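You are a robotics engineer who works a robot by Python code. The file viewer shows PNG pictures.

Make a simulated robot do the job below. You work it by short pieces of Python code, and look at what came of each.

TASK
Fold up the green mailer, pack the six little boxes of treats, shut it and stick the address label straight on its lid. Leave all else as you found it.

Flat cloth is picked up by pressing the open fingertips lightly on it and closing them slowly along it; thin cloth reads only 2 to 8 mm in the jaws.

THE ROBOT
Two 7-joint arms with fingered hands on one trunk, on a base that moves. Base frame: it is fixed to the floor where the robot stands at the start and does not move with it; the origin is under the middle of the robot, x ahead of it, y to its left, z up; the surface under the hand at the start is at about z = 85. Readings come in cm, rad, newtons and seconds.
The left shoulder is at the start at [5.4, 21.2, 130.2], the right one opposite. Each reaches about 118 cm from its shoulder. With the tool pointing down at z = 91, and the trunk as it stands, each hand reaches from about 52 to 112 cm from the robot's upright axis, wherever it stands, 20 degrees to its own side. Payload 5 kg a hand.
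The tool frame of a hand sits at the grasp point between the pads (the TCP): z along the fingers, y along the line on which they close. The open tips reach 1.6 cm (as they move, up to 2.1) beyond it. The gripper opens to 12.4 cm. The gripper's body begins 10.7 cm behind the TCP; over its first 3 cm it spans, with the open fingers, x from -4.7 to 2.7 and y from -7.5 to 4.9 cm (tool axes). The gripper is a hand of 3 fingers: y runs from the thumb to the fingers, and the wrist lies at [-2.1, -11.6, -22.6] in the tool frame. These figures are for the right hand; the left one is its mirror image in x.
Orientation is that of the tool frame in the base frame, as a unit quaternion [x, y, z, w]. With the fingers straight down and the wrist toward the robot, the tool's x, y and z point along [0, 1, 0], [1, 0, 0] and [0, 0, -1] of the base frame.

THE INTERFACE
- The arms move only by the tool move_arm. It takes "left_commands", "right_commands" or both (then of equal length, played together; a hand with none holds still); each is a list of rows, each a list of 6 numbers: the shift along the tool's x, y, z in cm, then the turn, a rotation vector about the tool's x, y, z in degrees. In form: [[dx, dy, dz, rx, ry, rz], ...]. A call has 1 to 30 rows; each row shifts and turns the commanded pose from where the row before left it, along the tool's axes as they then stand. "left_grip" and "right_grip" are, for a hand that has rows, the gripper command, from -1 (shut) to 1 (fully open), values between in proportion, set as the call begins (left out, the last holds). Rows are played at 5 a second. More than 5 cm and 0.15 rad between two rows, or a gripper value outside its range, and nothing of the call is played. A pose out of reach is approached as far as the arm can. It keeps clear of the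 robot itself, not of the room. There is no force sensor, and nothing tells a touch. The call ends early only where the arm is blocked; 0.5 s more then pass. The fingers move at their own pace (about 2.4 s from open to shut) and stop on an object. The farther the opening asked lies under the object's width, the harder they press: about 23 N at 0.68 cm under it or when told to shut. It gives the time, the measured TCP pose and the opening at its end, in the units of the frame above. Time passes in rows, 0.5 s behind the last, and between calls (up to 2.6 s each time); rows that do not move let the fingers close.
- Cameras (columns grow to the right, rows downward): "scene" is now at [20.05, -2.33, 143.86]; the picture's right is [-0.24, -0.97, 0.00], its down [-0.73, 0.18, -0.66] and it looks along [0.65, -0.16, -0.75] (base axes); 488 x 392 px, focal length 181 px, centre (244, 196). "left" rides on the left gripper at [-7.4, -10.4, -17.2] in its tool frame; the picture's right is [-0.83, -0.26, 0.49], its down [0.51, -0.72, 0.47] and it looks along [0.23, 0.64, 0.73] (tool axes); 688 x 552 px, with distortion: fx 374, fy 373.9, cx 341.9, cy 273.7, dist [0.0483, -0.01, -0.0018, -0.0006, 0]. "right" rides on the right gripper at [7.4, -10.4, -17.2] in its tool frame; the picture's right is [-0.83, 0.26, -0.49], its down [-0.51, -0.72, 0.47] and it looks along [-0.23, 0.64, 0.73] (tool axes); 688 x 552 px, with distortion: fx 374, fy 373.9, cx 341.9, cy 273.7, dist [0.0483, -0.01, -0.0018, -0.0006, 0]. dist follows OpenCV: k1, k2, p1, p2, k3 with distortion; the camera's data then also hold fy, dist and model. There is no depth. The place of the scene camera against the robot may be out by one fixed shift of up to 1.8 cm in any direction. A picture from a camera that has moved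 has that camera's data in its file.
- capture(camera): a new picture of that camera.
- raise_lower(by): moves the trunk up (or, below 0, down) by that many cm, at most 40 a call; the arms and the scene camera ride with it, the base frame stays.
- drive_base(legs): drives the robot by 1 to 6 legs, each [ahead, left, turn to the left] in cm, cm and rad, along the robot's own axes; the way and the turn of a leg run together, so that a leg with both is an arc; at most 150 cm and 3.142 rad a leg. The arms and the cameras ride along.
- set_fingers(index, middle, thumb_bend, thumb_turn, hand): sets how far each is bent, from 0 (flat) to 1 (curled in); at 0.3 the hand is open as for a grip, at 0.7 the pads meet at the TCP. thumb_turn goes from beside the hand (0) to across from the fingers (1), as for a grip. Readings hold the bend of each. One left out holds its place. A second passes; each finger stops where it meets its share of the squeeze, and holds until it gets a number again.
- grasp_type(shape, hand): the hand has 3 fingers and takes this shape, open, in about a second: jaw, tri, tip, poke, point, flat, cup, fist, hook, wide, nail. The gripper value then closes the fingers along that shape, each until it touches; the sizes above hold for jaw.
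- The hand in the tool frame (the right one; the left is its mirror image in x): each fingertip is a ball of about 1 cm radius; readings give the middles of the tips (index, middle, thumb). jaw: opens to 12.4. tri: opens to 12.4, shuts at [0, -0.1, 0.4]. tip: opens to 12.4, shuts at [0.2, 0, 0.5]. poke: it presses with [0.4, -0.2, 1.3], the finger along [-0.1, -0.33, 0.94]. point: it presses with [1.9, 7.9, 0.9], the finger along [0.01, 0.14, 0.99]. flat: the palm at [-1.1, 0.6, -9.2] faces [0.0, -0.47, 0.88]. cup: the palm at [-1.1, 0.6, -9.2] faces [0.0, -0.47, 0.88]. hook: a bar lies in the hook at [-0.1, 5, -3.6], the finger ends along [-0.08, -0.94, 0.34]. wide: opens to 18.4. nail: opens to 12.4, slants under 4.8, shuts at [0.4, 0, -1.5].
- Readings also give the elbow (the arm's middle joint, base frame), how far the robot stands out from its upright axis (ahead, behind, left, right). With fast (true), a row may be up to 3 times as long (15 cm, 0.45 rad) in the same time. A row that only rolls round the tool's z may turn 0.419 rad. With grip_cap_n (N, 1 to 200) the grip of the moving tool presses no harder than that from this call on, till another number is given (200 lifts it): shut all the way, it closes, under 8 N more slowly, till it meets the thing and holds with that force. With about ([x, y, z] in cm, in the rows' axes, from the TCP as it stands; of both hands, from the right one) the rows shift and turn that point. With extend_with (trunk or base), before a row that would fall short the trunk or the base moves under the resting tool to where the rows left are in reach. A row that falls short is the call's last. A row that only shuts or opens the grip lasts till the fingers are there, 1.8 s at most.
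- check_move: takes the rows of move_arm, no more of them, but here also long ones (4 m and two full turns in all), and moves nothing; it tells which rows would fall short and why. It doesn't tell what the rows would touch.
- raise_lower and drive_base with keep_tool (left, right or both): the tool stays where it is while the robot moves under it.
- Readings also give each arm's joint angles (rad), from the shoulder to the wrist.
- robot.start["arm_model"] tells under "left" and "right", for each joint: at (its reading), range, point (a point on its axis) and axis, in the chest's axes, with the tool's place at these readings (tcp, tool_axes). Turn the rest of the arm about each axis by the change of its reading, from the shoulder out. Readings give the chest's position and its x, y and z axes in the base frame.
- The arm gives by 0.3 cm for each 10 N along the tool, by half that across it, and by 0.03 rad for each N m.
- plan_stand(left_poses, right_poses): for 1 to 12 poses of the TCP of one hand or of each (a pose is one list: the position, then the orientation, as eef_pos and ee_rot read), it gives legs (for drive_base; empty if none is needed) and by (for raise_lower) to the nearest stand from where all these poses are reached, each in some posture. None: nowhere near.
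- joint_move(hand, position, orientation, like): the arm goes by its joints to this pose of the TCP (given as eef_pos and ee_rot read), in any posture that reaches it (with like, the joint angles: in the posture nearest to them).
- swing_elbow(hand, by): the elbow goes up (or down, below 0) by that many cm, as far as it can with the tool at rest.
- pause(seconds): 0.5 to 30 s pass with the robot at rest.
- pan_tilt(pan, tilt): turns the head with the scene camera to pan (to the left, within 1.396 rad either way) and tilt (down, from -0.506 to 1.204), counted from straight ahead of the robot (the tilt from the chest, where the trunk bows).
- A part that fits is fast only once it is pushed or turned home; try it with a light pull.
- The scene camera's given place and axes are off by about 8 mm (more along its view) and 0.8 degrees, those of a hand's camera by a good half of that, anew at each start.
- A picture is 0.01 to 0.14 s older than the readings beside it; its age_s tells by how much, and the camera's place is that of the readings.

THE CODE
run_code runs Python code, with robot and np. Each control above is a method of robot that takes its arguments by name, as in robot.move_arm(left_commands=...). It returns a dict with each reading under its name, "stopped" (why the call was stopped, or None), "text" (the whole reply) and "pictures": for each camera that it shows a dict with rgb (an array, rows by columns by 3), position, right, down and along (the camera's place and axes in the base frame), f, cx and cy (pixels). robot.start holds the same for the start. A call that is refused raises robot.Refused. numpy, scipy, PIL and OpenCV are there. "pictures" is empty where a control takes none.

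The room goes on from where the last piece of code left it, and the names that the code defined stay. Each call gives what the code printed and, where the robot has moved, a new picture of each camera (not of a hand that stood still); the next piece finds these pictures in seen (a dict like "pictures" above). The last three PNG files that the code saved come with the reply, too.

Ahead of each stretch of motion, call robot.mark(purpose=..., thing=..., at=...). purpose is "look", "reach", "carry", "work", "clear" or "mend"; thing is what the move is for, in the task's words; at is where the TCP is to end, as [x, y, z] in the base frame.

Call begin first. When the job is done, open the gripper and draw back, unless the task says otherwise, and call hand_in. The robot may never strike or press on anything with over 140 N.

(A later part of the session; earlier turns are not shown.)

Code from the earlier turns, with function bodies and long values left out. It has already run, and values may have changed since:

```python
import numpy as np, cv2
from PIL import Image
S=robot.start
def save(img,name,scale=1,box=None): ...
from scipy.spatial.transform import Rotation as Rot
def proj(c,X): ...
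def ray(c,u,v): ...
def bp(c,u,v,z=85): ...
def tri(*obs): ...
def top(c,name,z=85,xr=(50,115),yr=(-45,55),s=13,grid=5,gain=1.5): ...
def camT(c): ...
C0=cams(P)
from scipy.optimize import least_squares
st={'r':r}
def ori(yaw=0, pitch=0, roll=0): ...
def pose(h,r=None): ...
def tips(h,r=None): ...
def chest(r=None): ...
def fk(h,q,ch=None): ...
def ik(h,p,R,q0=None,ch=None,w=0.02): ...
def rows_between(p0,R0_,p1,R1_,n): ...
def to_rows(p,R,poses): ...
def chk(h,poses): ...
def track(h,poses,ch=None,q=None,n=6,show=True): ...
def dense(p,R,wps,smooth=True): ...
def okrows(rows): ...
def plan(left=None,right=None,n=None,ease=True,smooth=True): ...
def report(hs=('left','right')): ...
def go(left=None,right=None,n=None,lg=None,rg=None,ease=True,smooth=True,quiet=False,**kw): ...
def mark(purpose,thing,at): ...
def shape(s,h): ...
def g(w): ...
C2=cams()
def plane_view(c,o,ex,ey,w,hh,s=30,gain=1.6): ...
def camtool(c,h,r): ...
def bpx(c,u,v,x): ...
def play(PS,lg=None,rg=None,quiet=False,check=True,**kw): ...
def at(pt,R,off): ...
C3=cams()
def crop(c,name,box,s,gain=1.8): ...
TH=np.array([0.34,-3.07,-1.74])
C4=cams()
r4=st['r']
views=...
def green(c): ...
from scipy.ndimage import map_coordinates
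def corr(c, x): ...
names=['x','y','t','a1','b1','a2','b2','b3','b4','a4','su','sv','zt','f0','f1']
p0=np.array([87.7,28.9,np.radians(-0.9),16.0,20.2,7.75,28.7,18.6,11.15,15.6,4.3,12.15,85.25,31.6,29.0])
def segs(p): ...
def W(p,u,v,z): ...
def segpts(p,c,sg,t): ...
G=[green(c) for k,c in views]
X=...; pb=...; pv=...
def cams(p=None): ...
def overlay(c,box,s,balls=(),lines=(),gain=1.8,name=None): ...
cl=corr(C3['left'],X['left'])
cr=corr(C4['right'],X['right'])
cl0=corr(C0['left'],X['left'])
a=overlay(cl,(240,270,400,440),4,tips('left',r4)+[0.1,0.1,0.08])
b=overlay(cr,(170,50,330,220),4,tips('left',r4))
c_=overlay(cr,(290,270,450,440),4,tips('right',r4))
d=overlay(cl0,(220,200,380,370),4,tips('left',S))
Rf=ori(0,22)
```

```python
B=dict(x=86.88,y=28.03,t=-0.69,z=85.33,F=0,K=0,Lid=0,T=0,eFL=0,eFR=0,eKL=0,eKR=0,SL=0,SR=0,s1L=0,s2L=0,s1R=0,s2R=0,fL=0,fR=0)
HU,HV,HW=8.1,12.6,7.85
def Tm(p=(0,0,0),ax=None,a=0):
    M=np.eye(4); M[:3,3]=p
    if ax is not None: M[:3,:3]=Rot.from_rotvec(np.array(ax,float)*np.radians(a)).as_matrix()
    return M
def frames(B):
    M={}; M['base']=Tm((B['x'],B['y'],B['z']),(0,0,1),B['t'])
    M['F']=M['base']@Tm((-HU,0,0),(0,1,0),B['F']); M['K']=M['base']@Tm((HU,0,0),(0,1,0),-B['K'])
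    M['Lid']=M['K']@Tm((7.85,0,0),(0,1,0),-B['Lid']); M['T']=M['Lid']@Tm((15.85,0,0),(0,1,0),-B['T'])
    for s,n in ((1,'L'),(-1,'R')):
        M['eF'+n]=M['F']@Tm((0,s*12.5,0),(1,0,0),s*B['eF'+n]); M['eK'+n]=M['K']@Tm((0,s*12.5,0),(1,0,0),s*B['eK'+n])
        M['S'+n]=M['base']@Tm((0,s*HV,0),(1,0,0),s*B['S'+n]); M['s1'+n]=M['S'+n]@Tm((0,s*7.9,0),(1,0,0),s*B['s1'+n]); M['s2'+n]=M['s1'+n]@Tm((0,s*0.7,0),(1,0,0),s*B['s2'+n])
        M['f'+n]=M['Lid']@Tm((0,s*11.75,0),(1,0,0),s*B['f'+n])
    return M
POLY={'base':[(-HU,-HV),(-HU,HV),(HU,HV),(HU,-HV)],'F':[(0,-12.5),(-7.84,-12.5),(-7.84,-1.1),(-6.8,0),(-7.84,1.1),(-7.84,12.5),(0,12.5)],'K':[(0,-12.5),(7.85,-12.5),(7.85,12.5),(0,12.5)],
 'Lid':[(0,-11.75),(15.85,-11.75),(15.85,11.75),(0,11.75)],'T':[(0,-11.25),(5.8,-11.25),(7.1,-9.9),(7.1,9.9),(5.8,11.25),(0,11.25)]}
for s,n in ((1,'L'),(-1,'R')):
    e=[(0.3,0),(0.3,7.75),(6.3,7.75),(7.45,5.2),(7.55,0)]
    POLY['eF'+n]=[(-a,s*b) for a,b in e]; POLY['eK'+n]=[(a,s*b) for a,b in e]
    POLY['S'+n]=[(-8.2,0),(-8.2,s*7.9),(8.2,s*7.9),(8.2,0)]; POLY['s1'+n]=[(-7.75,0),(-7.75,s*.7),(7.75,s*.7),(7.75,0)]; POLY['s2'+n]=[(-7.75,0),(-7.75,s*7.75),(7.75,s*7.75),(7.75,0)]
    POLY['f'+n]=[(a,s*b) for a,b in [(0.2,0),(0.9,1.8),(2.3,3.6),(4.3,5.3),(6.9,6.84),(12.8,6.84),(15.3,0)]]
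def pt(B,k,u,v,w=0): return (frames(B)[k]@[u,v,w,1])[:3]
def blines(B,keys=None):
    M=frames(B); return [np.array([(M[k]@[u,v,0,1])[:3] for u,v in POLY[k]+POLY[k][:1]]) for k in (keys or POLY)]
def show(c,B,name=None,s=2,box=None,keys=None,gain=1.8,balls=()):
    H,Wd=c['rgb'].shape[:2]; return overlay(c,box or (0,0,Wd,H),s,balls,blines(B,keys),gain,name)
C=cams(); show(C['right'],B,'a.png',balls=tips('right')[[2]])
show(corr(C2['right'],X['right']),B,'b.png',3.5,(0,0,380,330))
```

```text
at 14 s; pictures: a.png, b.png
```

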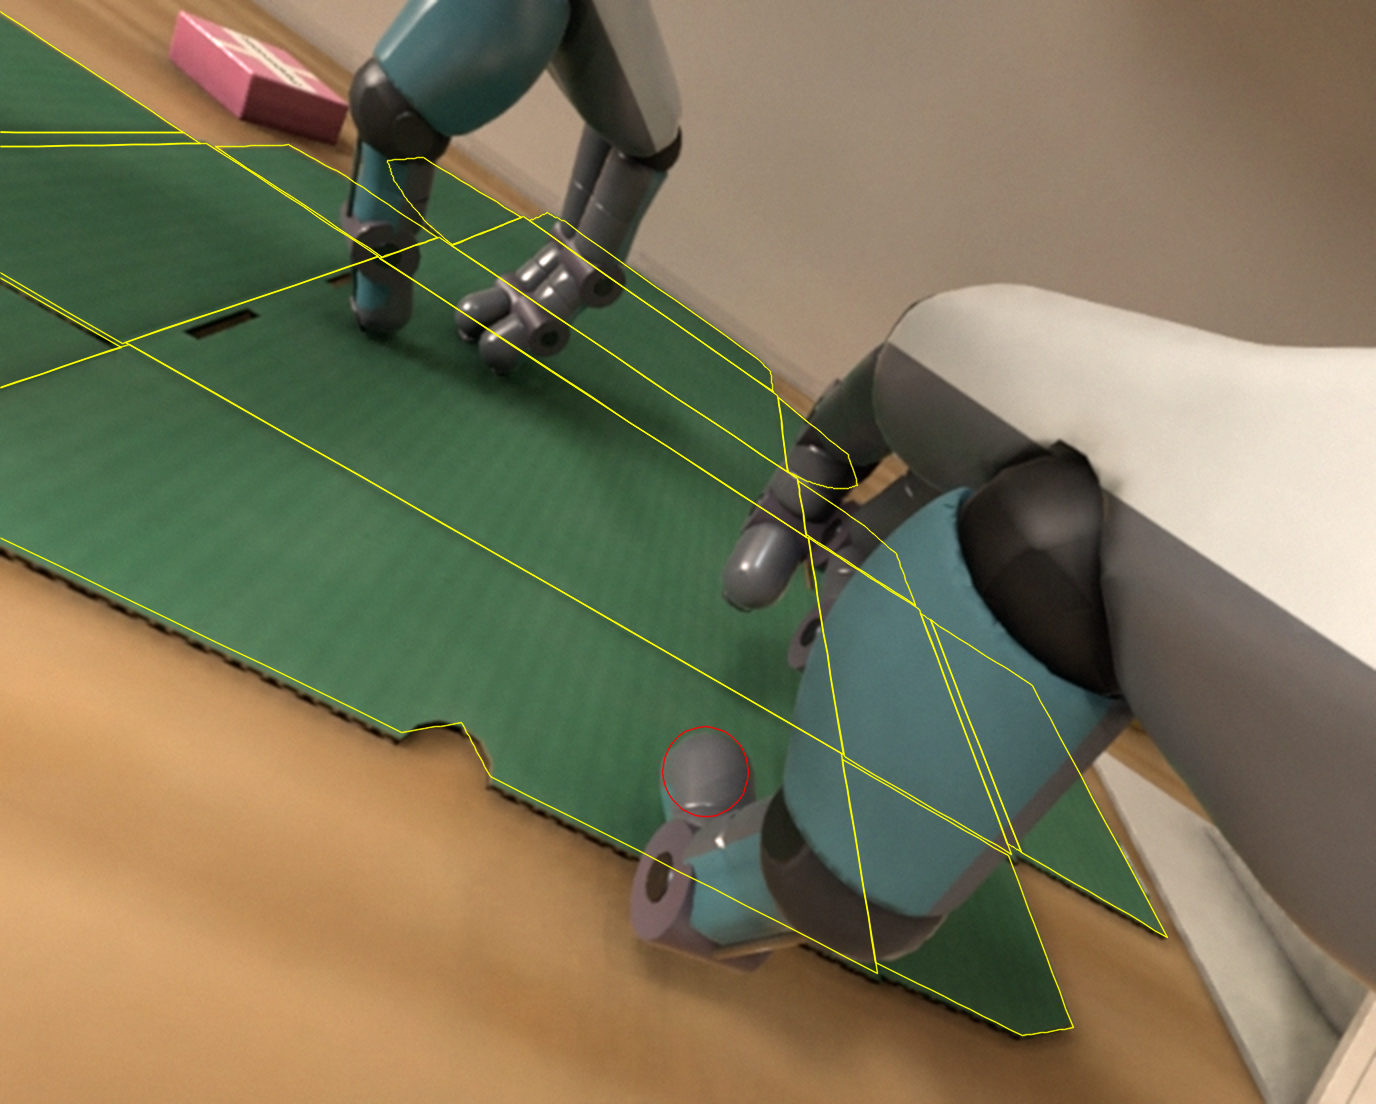

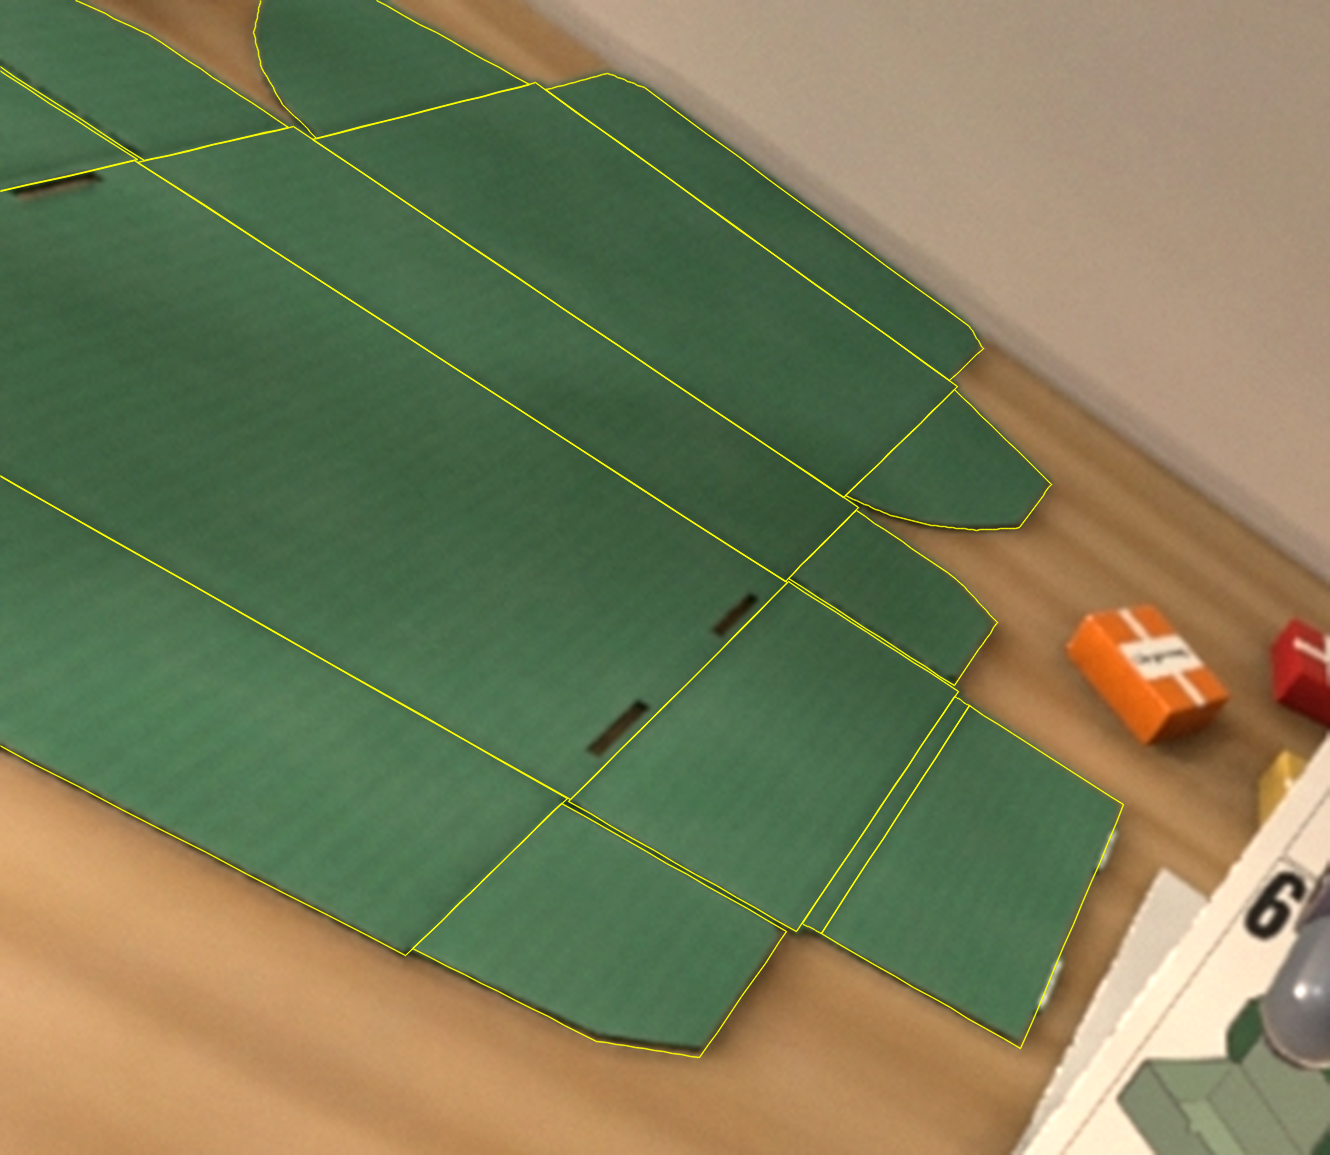

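```python
pL,RL=pose('left')
pics=[cams(robot.capture(camera='right')['pictures'])['right'] for i in range(6)]
c=dict(pics[0]); c['rgb']=np.mean([q['rgb'] for q in pics],0).astype(np.float32)
def side(c,p,R,x,y0,y1,z0,z1,s=150,gain=3):
    im=plane_view(c,p+R@[x,y0,z0],R[:,1],R[:,2],y1-y0,z1-z0,s,gain)
    for y in range(int(np.ceil(y0)),int(y1)+1): cv2.line(im,(int((y-y0)*s),0),(int((y-y0)*s),12),(255,255,0),1); cv2.putText(im,str(y),(int((y-y0)*s)+2,24),0,.5,(255,255,0),1)
    for z in range(int(np.ceil(z0)),int(z1)+1): cv2.line(im,(0,int((z-z0)*s)),(12,int((z-z0)*s)),(255,255,0),1); cv2.putText(im,str(z),(14,int((z-z0)*s)+4),0,.5,(255,255,0),1)
    return im
save(side(c,pL,RL,-0.3,-5,6,-4,2.5,125),'a.png')
cr3=corr(C3['right'],X['right'])
save(side(cr3,pL+[0.1,0.1,0.1],RL,-0.3,-5,6,-4,2.5,125),'b.png')
print(RL.T@(c['position']-pL), st['r']['left_fingertips'])
```

```text
[-26.05 -17.84 -12.06] [[-0.77, 2.5, 0.5], [1.59, 2.48, 0.51], [-0.03, -2.56, 0.43]]
at 14 s; pictures: a.png, b.png
```

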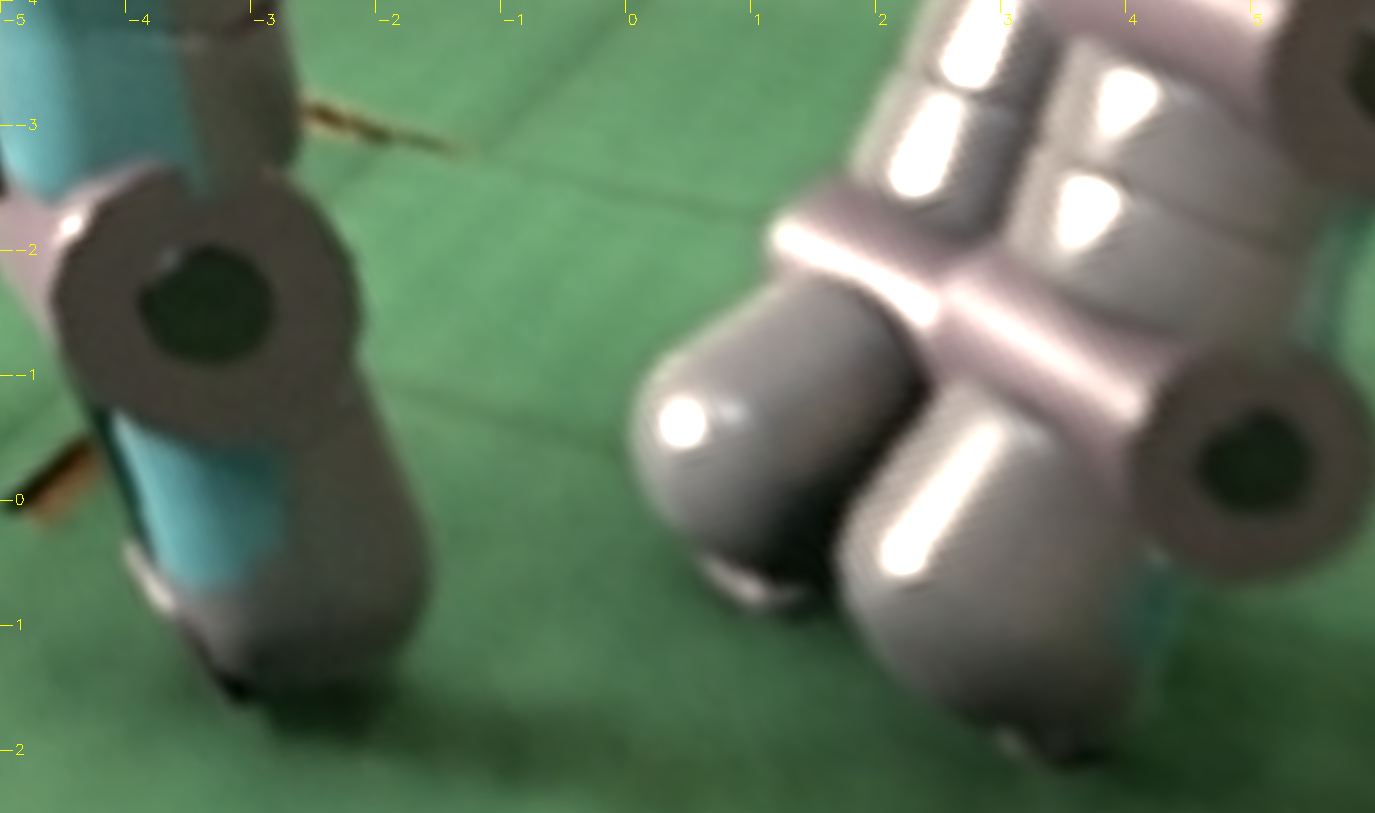

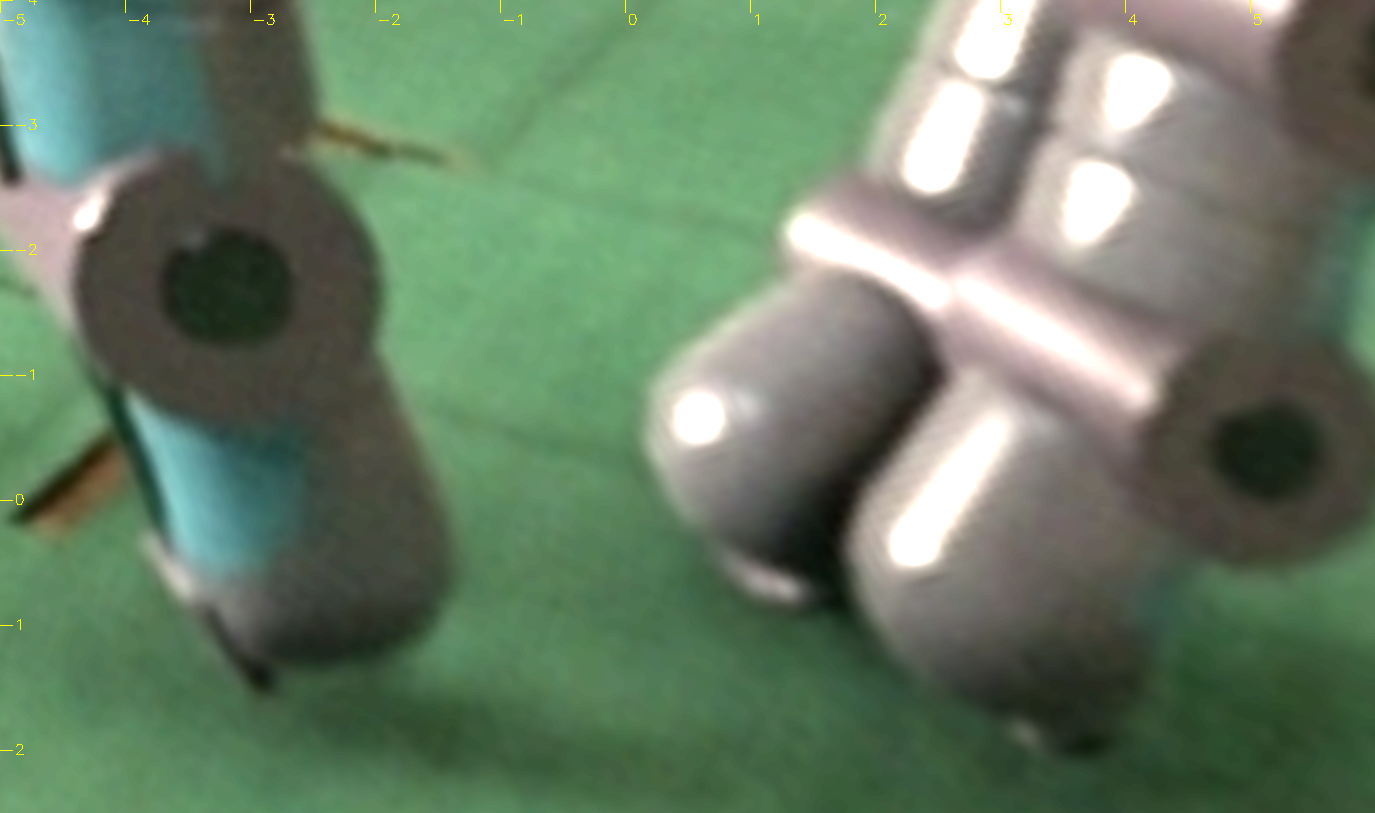

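```python
mark('mend','green mailer front wall',[74.5,22.7,85.5])
Rf=ori(0,7)
r=go(right=[at([70.0,23,87.3],ori(0,12),TH),at([69.9,23,86.2],Rf,TH)],n=4,quiet=True)
report(['right'])
r=go(right=[at([71.5,23,86.25],Rf,TH)],n=5,ease=False)
C=cams(); show(C['right'],B,'a.png',5,(200,260,460,500),balls=tips('right')[[2]])
```

```text
right p [73.06 22.53 84.82] dev [-0.1  -0.13 -0.03] rot [-0.07 -0.06  0.33] gap 4.22 nail elbow [27.   -2.9  86.01] 
   tips [[75.93, 22.79, 86.57], [71.95, 21.24, 90.4], [69.65, 22.75, 86.05]] tool [[0.24, 3.07, -1.38], [-1.3, -0.42, -5.67], [0.23, -3.23, -1.64]] 
   q [0.592, 0.309, -0.475, 2.087, -0.009, -1.471, 0.564]
rows 5
right p [74.52 22.57 84.96] dev [-0.24 -0.09  0.06] rot [-0.07 -0.06  0.33] gap 4.21 nail elbow [27.91 -2.9  86.3 ] 
   tips [[77.4, 22.83, 86.71], [73.42, 21.27, 90.54], [71.12, 22.78, 86.19]] tool [[0.24, 3.07, -1.38], [-1.3, -0.42, -5.67], [0.23, -3.23, -1.64]] 
   q [0.62, 0.307, -0.48, 2.051, 0.005, -1.461, 0.565]
at 17 s; pictures: scene, right, a.png
```

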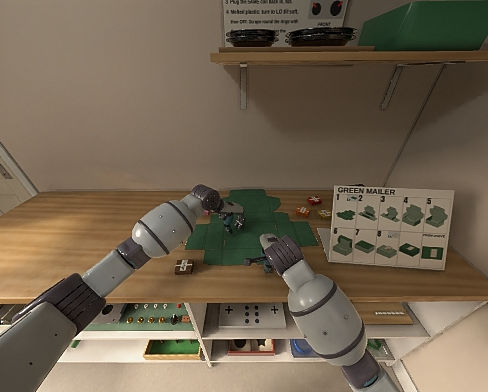

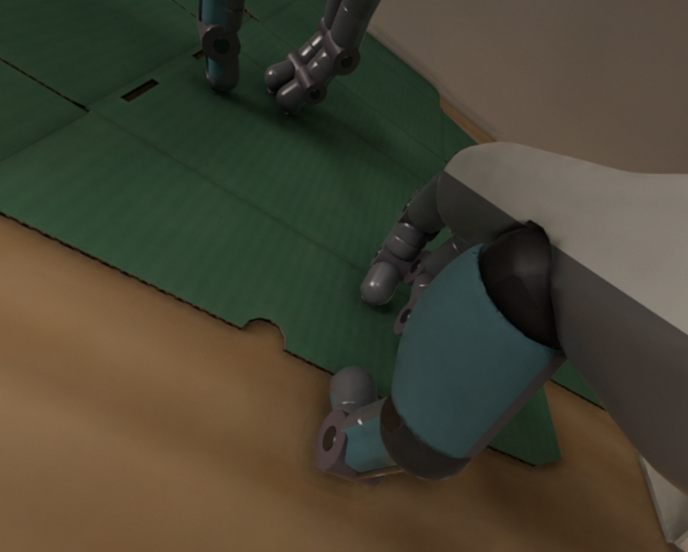

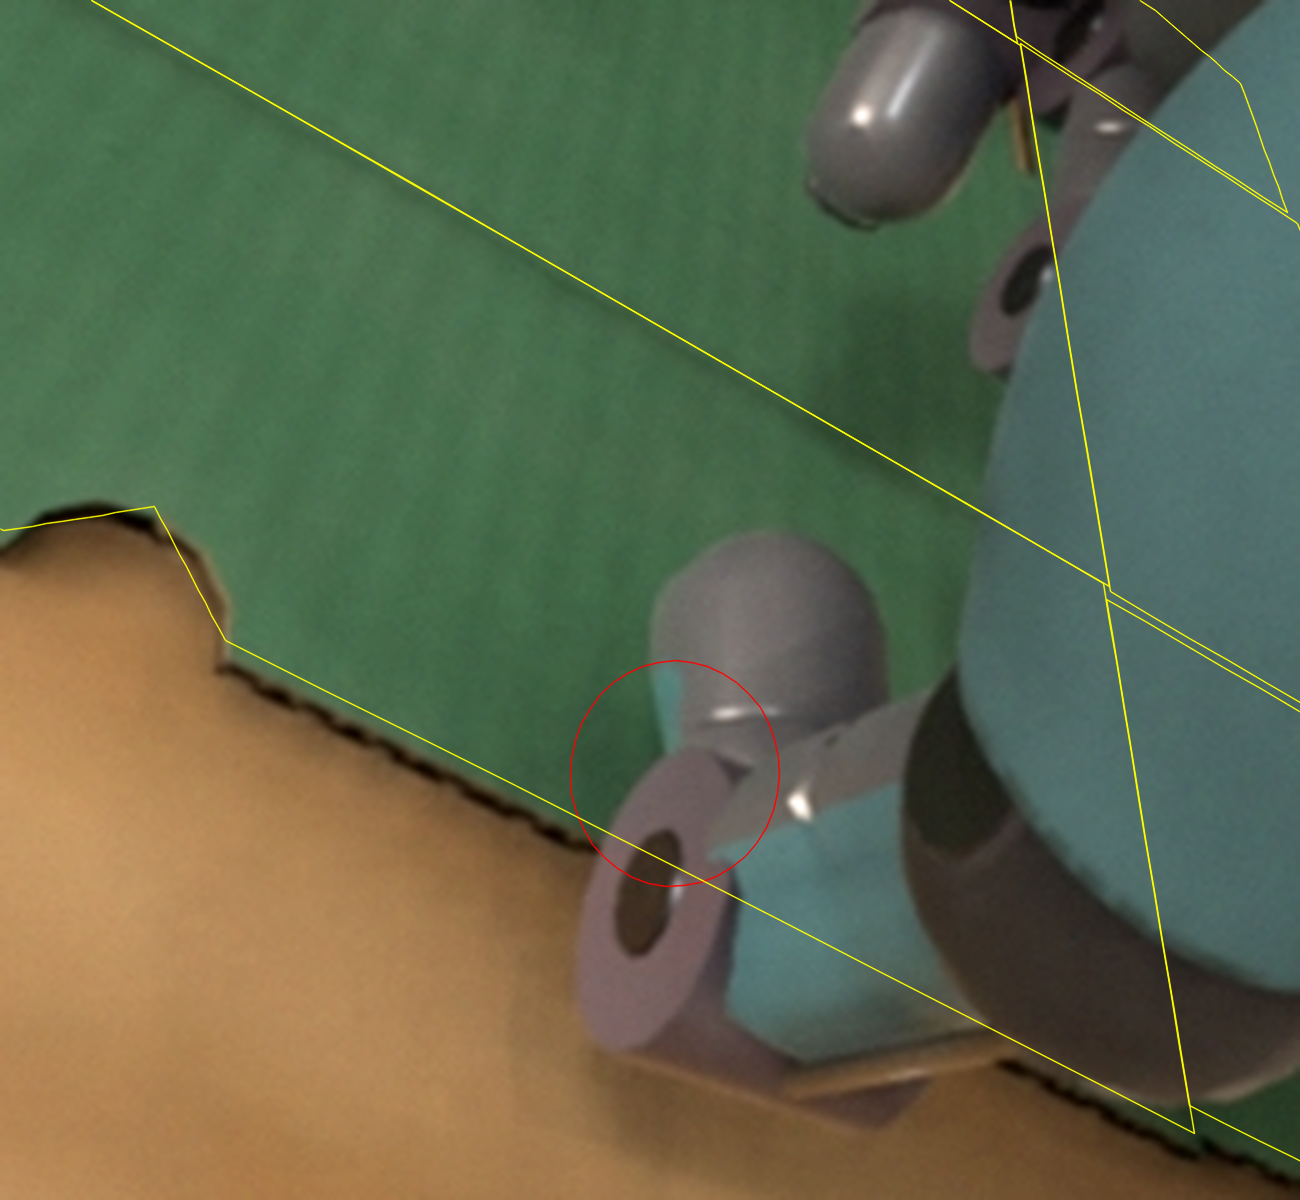

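```python
r=st['r']
for nm,c,rr in [('now',camT(seen['right']),r),('C4',C4['right'],r4),('C0',C0['right'],S)]:
    ct=camtool(c,'right',rr); a,b,_=fk('right',rr['right_joint angles'],chest(rr)); p,R=pose('right',rr)
    print(nm,ct['position'],ct['along'],ct['right'],'fk-read',a-p,Rot.from_matrix(b@R.T).as_rotvec(degrees=True),c['age_s'])
q=robot.capture(camera='right'); print(q['text']); print(q['pictures']['right']['position'],seen['right']['position'],r['pictures']['right']['position'] if 'right' in r['pictures'] else None)
print(C['right']['position'],camT(seen['right'])['position'])
```

```text
now [  7.46 -10.32 -17.12] [-0.23  0.64  0.73] [-0.83  0.26 -0.49] fk-read [-0.01  0.06 -0.11] [0.09 0.02 0.04] 0.035
C4 [  7.47 -10.55 -17.19] [-0.23  0.64  0.73] [-0.83  0.26 -0.49] fk-read [0.01 0.07 0.07] [ 0.04 -0.12  0.06] 0.022
C0 [  7.41 -10.5  -17.  ] [-0.23  0.64  0.73] [-0.83  0.26 -0.49] fk-read [-0.03 -0.12 -0.15] [0.   0.01 0.03] 0.023
taken
[ 68.31   9.79 100.67] [ 68.29   9.79 100.67] None
[58.79 30.05 98.99] [ 62.13  29.98 100.67]
at 17 s; pictures: none, as the robot has not moved
```

```python
def snap(*ks,n=1):
    out={}
    for k in ks or ('left','right','scene'):
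        ps=[robot.capture(camera=k)['pictures'][k] for i in range(n)]
        c=corr(camT(ps[0]),X[k]); c['rgb']=np.mean([q['rgb'] for q in ps],0).astype(np.float32); out[k]=c
    return out
C=snap(n=3); show(C['right'],B,'a.png',5,(200,260,460,500),balls=tips('right')[[0,2]])
show(C['left'],B,'b.png',2,balls=tips('right')[[0,2]])
```

```text
at 17 s; pictures: a.png, b.png
```

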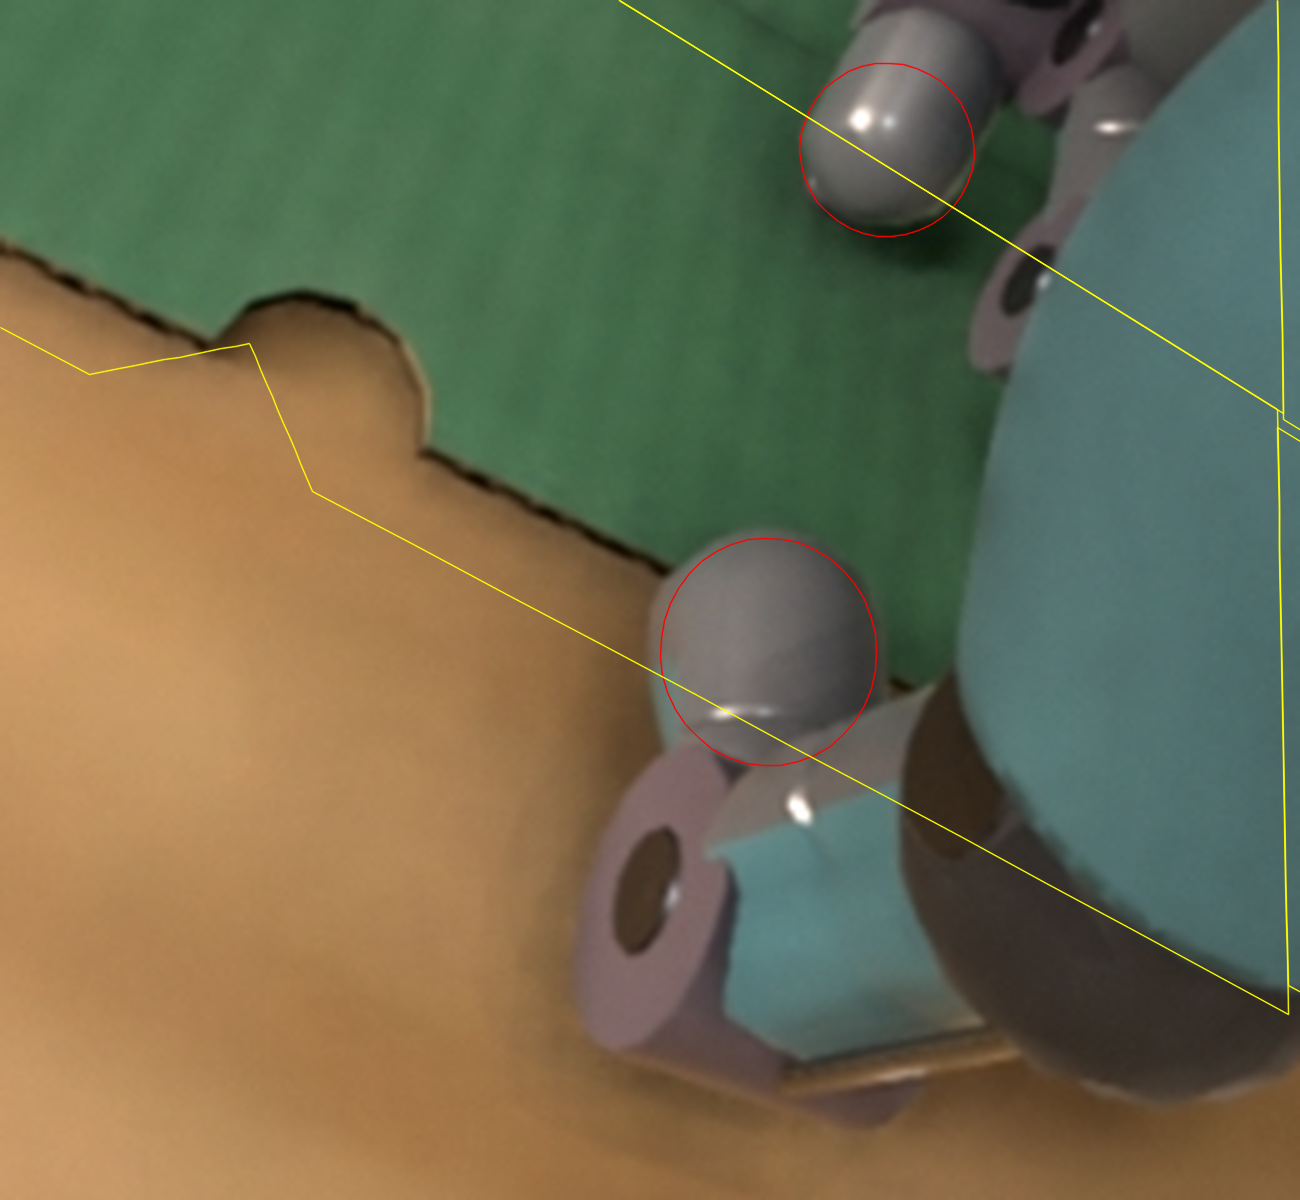

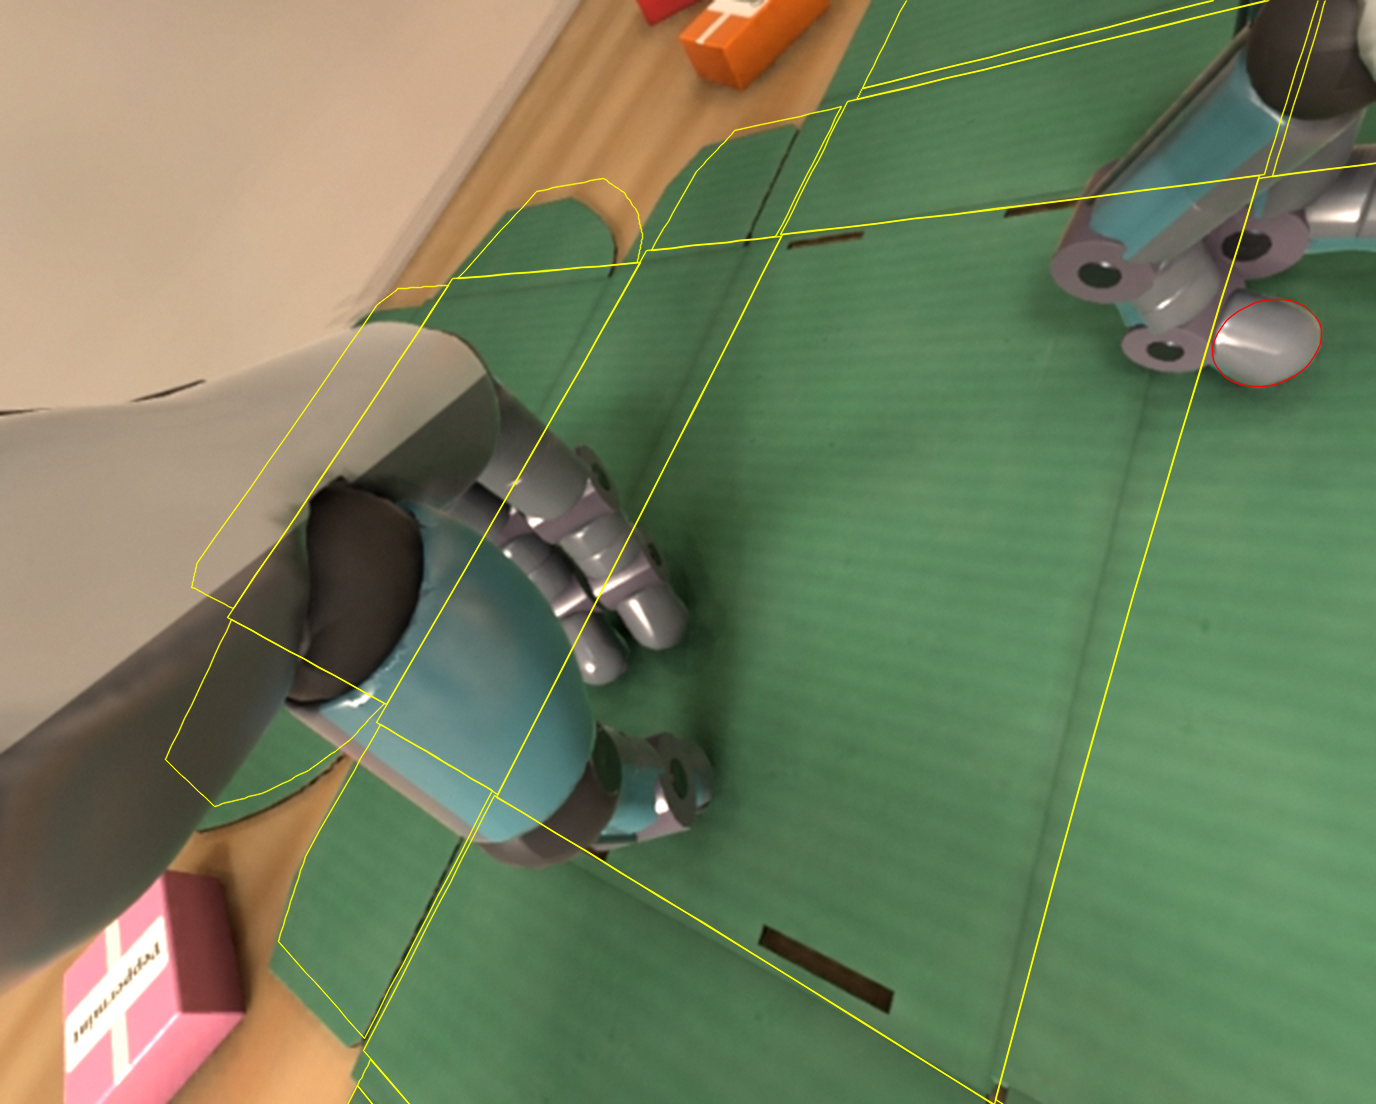

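```python
pR,RR=pose('right')
def totool(c,p,R):
    d=dict(c); d['position']=R.T@(c['position']-p)
    for k in ['right','down','along']: d[k]=R.T@c[k]
    return d
cl=totool(C['left'],pR,RR); cr=totool(C['right'],pR,RR)
for x in [1.1,1.3,1.5]: print('index dip',bpx(cl,582.5,175,x),'pip',bpx(cl,549.5,137,x+0.2),'thumb hub',bpx(cr,200+647/5,260+890/5,x+0.15))
print('slots',bp(C['left'],413,484,85.3),bp(C['left'],412.5,120,85.3),bp(C['right'],139.5,89.5,85.3),'notch',bp(C['right'],200+210/5,260+345/5,85.25),bp(C['right'],200+425/5,260+452/5,85.25),'edge',bp(C['right'],200+665/5,260+570/5,85.25),bp(C['right'],200+905/5,260+685/5,85.25))
print(st['r']['right_bend'])
save(side(C['left'],pR,RR,0.3,0,9,-8,1,120,2.2),'a.png')
```

```text
index dip [ 1.1   4.96 -1.99] pip [ 1.3   6.48 -4.68] thumb hub [ 1.25 -6.02 -2.8 ]
index dip [ 1.3   4.95 -2.23] pip [ 1.5   6.44 -4.88] thumb hub [ 1.45 -6.17 -3.25]
index dip [ 1.5   4.94 -2.47] pip [ 1.7   6.41 -5.09] thumb hub [ 1.65 -6.32 -3.7 ]
slots [82.88 40.12 85.3 ] [92.49 15.99 85.3 ] [83.14 40.16 85.3 ] notch [71.82 28.49 85.25] [71.87 26.24 85.25] edge [71.97 23.56 85.25] [72.11 20.66 85.25]
[0.67, 0.93, 0.49, 1.0]
at 17 s; pictures: a.png
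```

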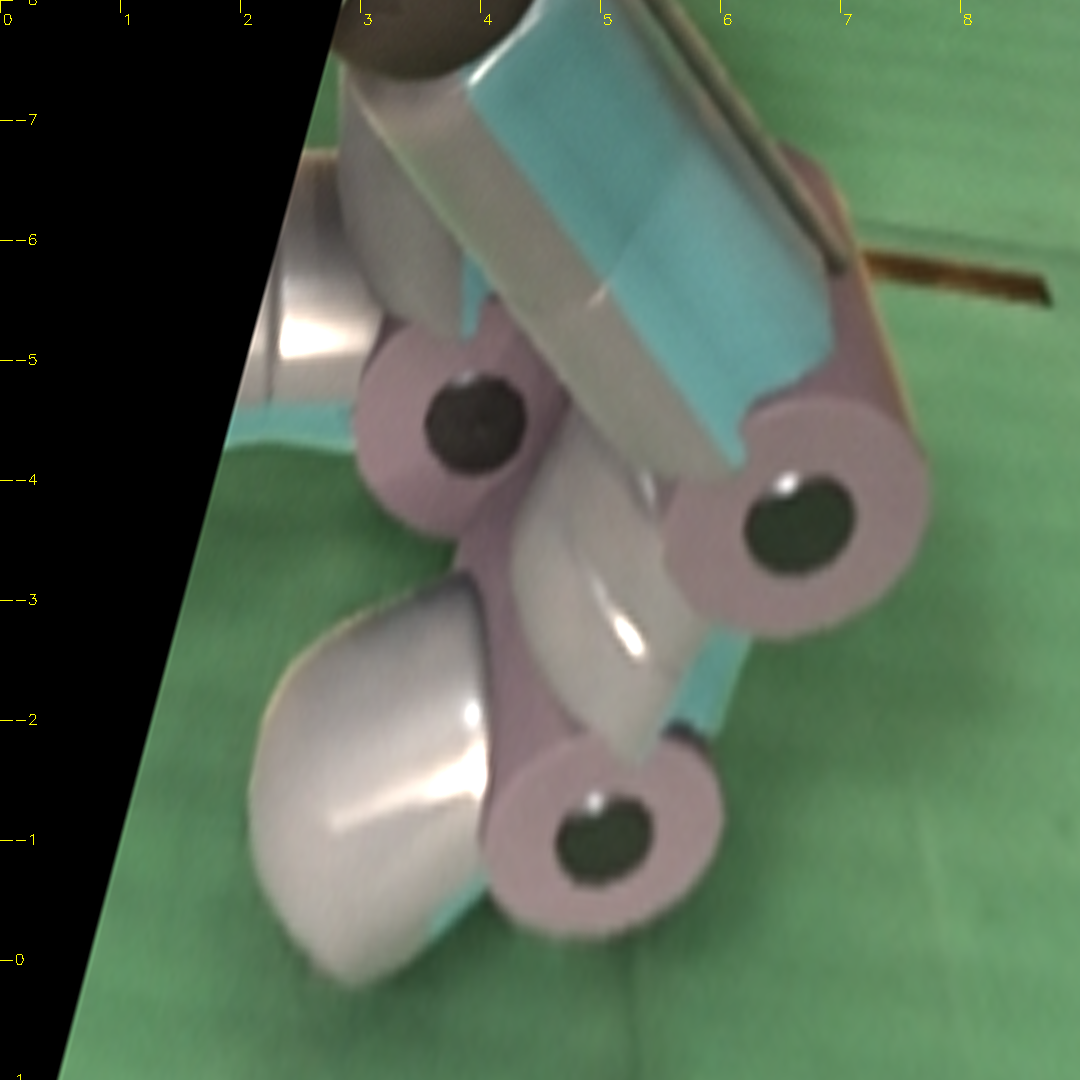

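```python
B.update(x=87.72,y=28.06,t=2.24,z=85.25)
mark('mend','green mailer',[90,29.5,86.5])
r=go(left=[([90,35,88.5],ori(-50,0)),([90.5,29.5,88],ori(-70,0))],right=[([73.8,24,86.8],ori(0,12))],lg=g(9.5),rg=g(6.0),n=7)
C=snap('right',n=2); pR,RR=pose('right'); cr=totool(C['right'],pR,RR)
show(C['right'],B,'a.png',5,(200,290,460,530),balls=tips('right')[[0,2]])
```

```text
rows 7
left p [90.48 29.41 87.85] dev [-0.02 -0.09 -0.15] rot [ 0.07 -0.22  0.12] gap 9.54 jaw elbow [ 51.88  66.24 105.79] 
   tips [[91.57, 23.79, 87.38], [93.87, 24.58, 87.27], [88.53, 34.98, 87.43]] tool [[-0.92, 5.65, 0.47], [1.52, 5.7, 0.59], [0.08, -5.91, 0.42]] 
   q [1.333, 0.346, -0.935, 1.262, 1.251, -1.176, -0.599]
right p [73.68 23.88 86.85] dev [-0.12 -0.12  0.05] rot [-0.01  0.18  0.35] gap 6.0 nail elbow [27.08 -2.42 85.89] 
   tips [[77.52, 23.98, 88.18], [72.11, 22.57, 92.31], [69.51, 24.0, 86.63]] tool [[0.08, 4.03, -0.52], [-1.3, -0.42, -5.67], [0.15, -4.12, -0.64]] 
   q [0.593, 0.302, -0.504, 2.112, -0.073, -1.433, 0.588]
at 19 s; pictures: scene, right, left, a.png
```

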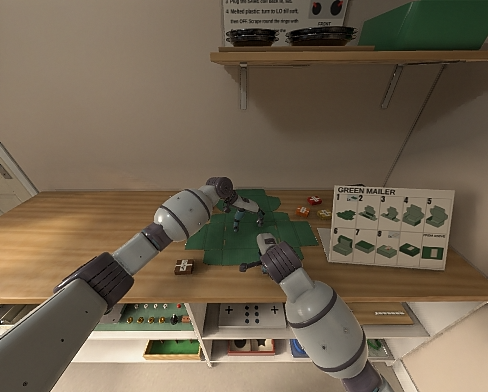

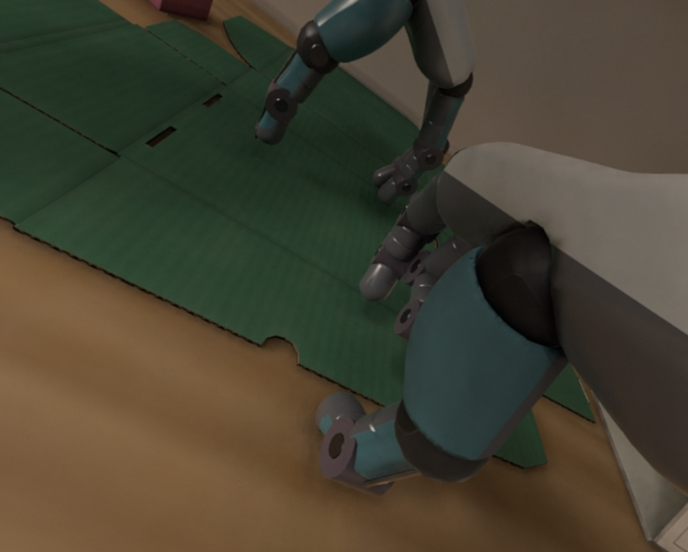

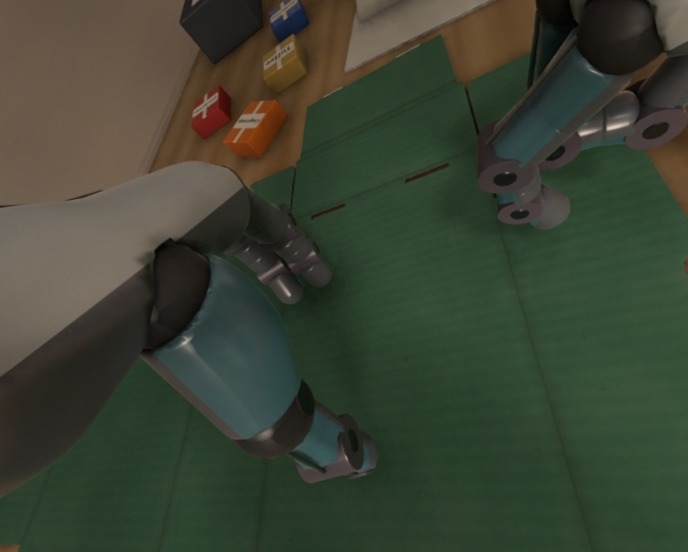

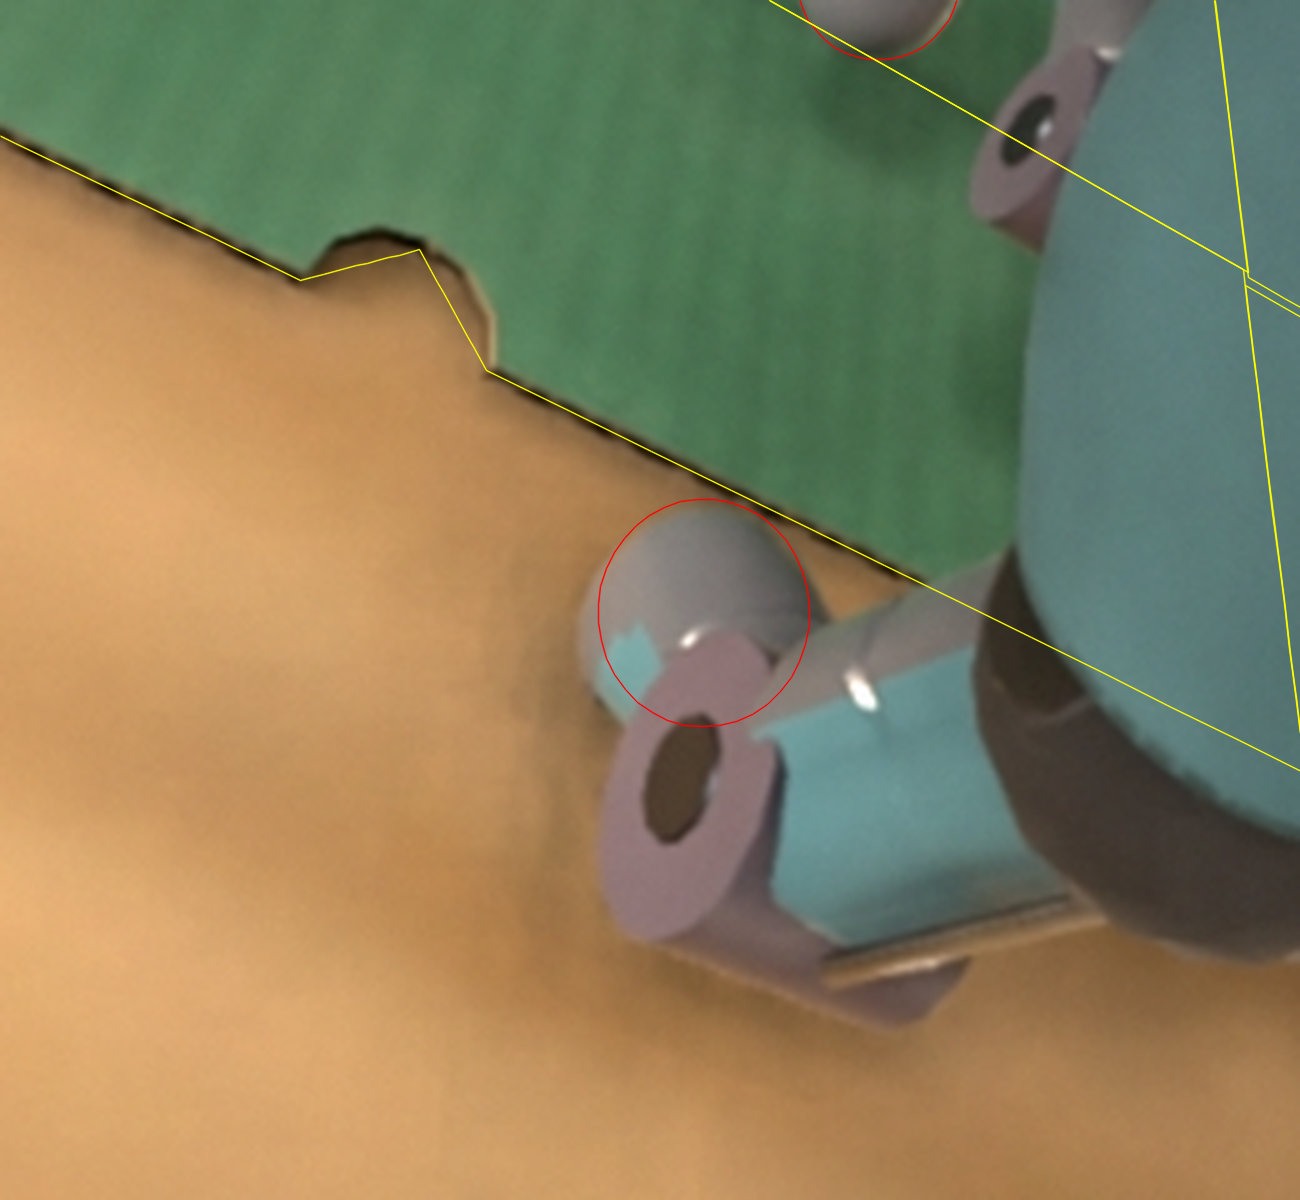

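```python
C5=snap(n=3)
tb=np.array(st['r']['right_fingertips'][2])
for x in [1.0,1.1,1.2,1.3]:
    hb=bpx(cr,336,445.6,x); d=tb-hb; print(hb,np.hypot(d[1],d[2]),np.degrees(np.arctan2(d[1],d[2])))
crop(C5['left'],'a.png',(160,0,400,180),5.5,2.2)
top(C5['left'],'b.png',z=85.1,xr=(80,130),yr=(-50,15),s=18,grid=5,gain=2)
```

```text
[ 1.   -6.32 -2.95] 3.1905109786587094 43.711919769423965
[ 1.1  -6.39 -3.16] 3.3924466841150127 42.059721900179554
[ 1.2  -6.46 -3.37] 3.5968853072772684 40.59423184372551
[ 1.3  -6.53 -3.58] 3.8034232649514785 39.28712356403608
at 19 s; pictures: a.png, b.png
```

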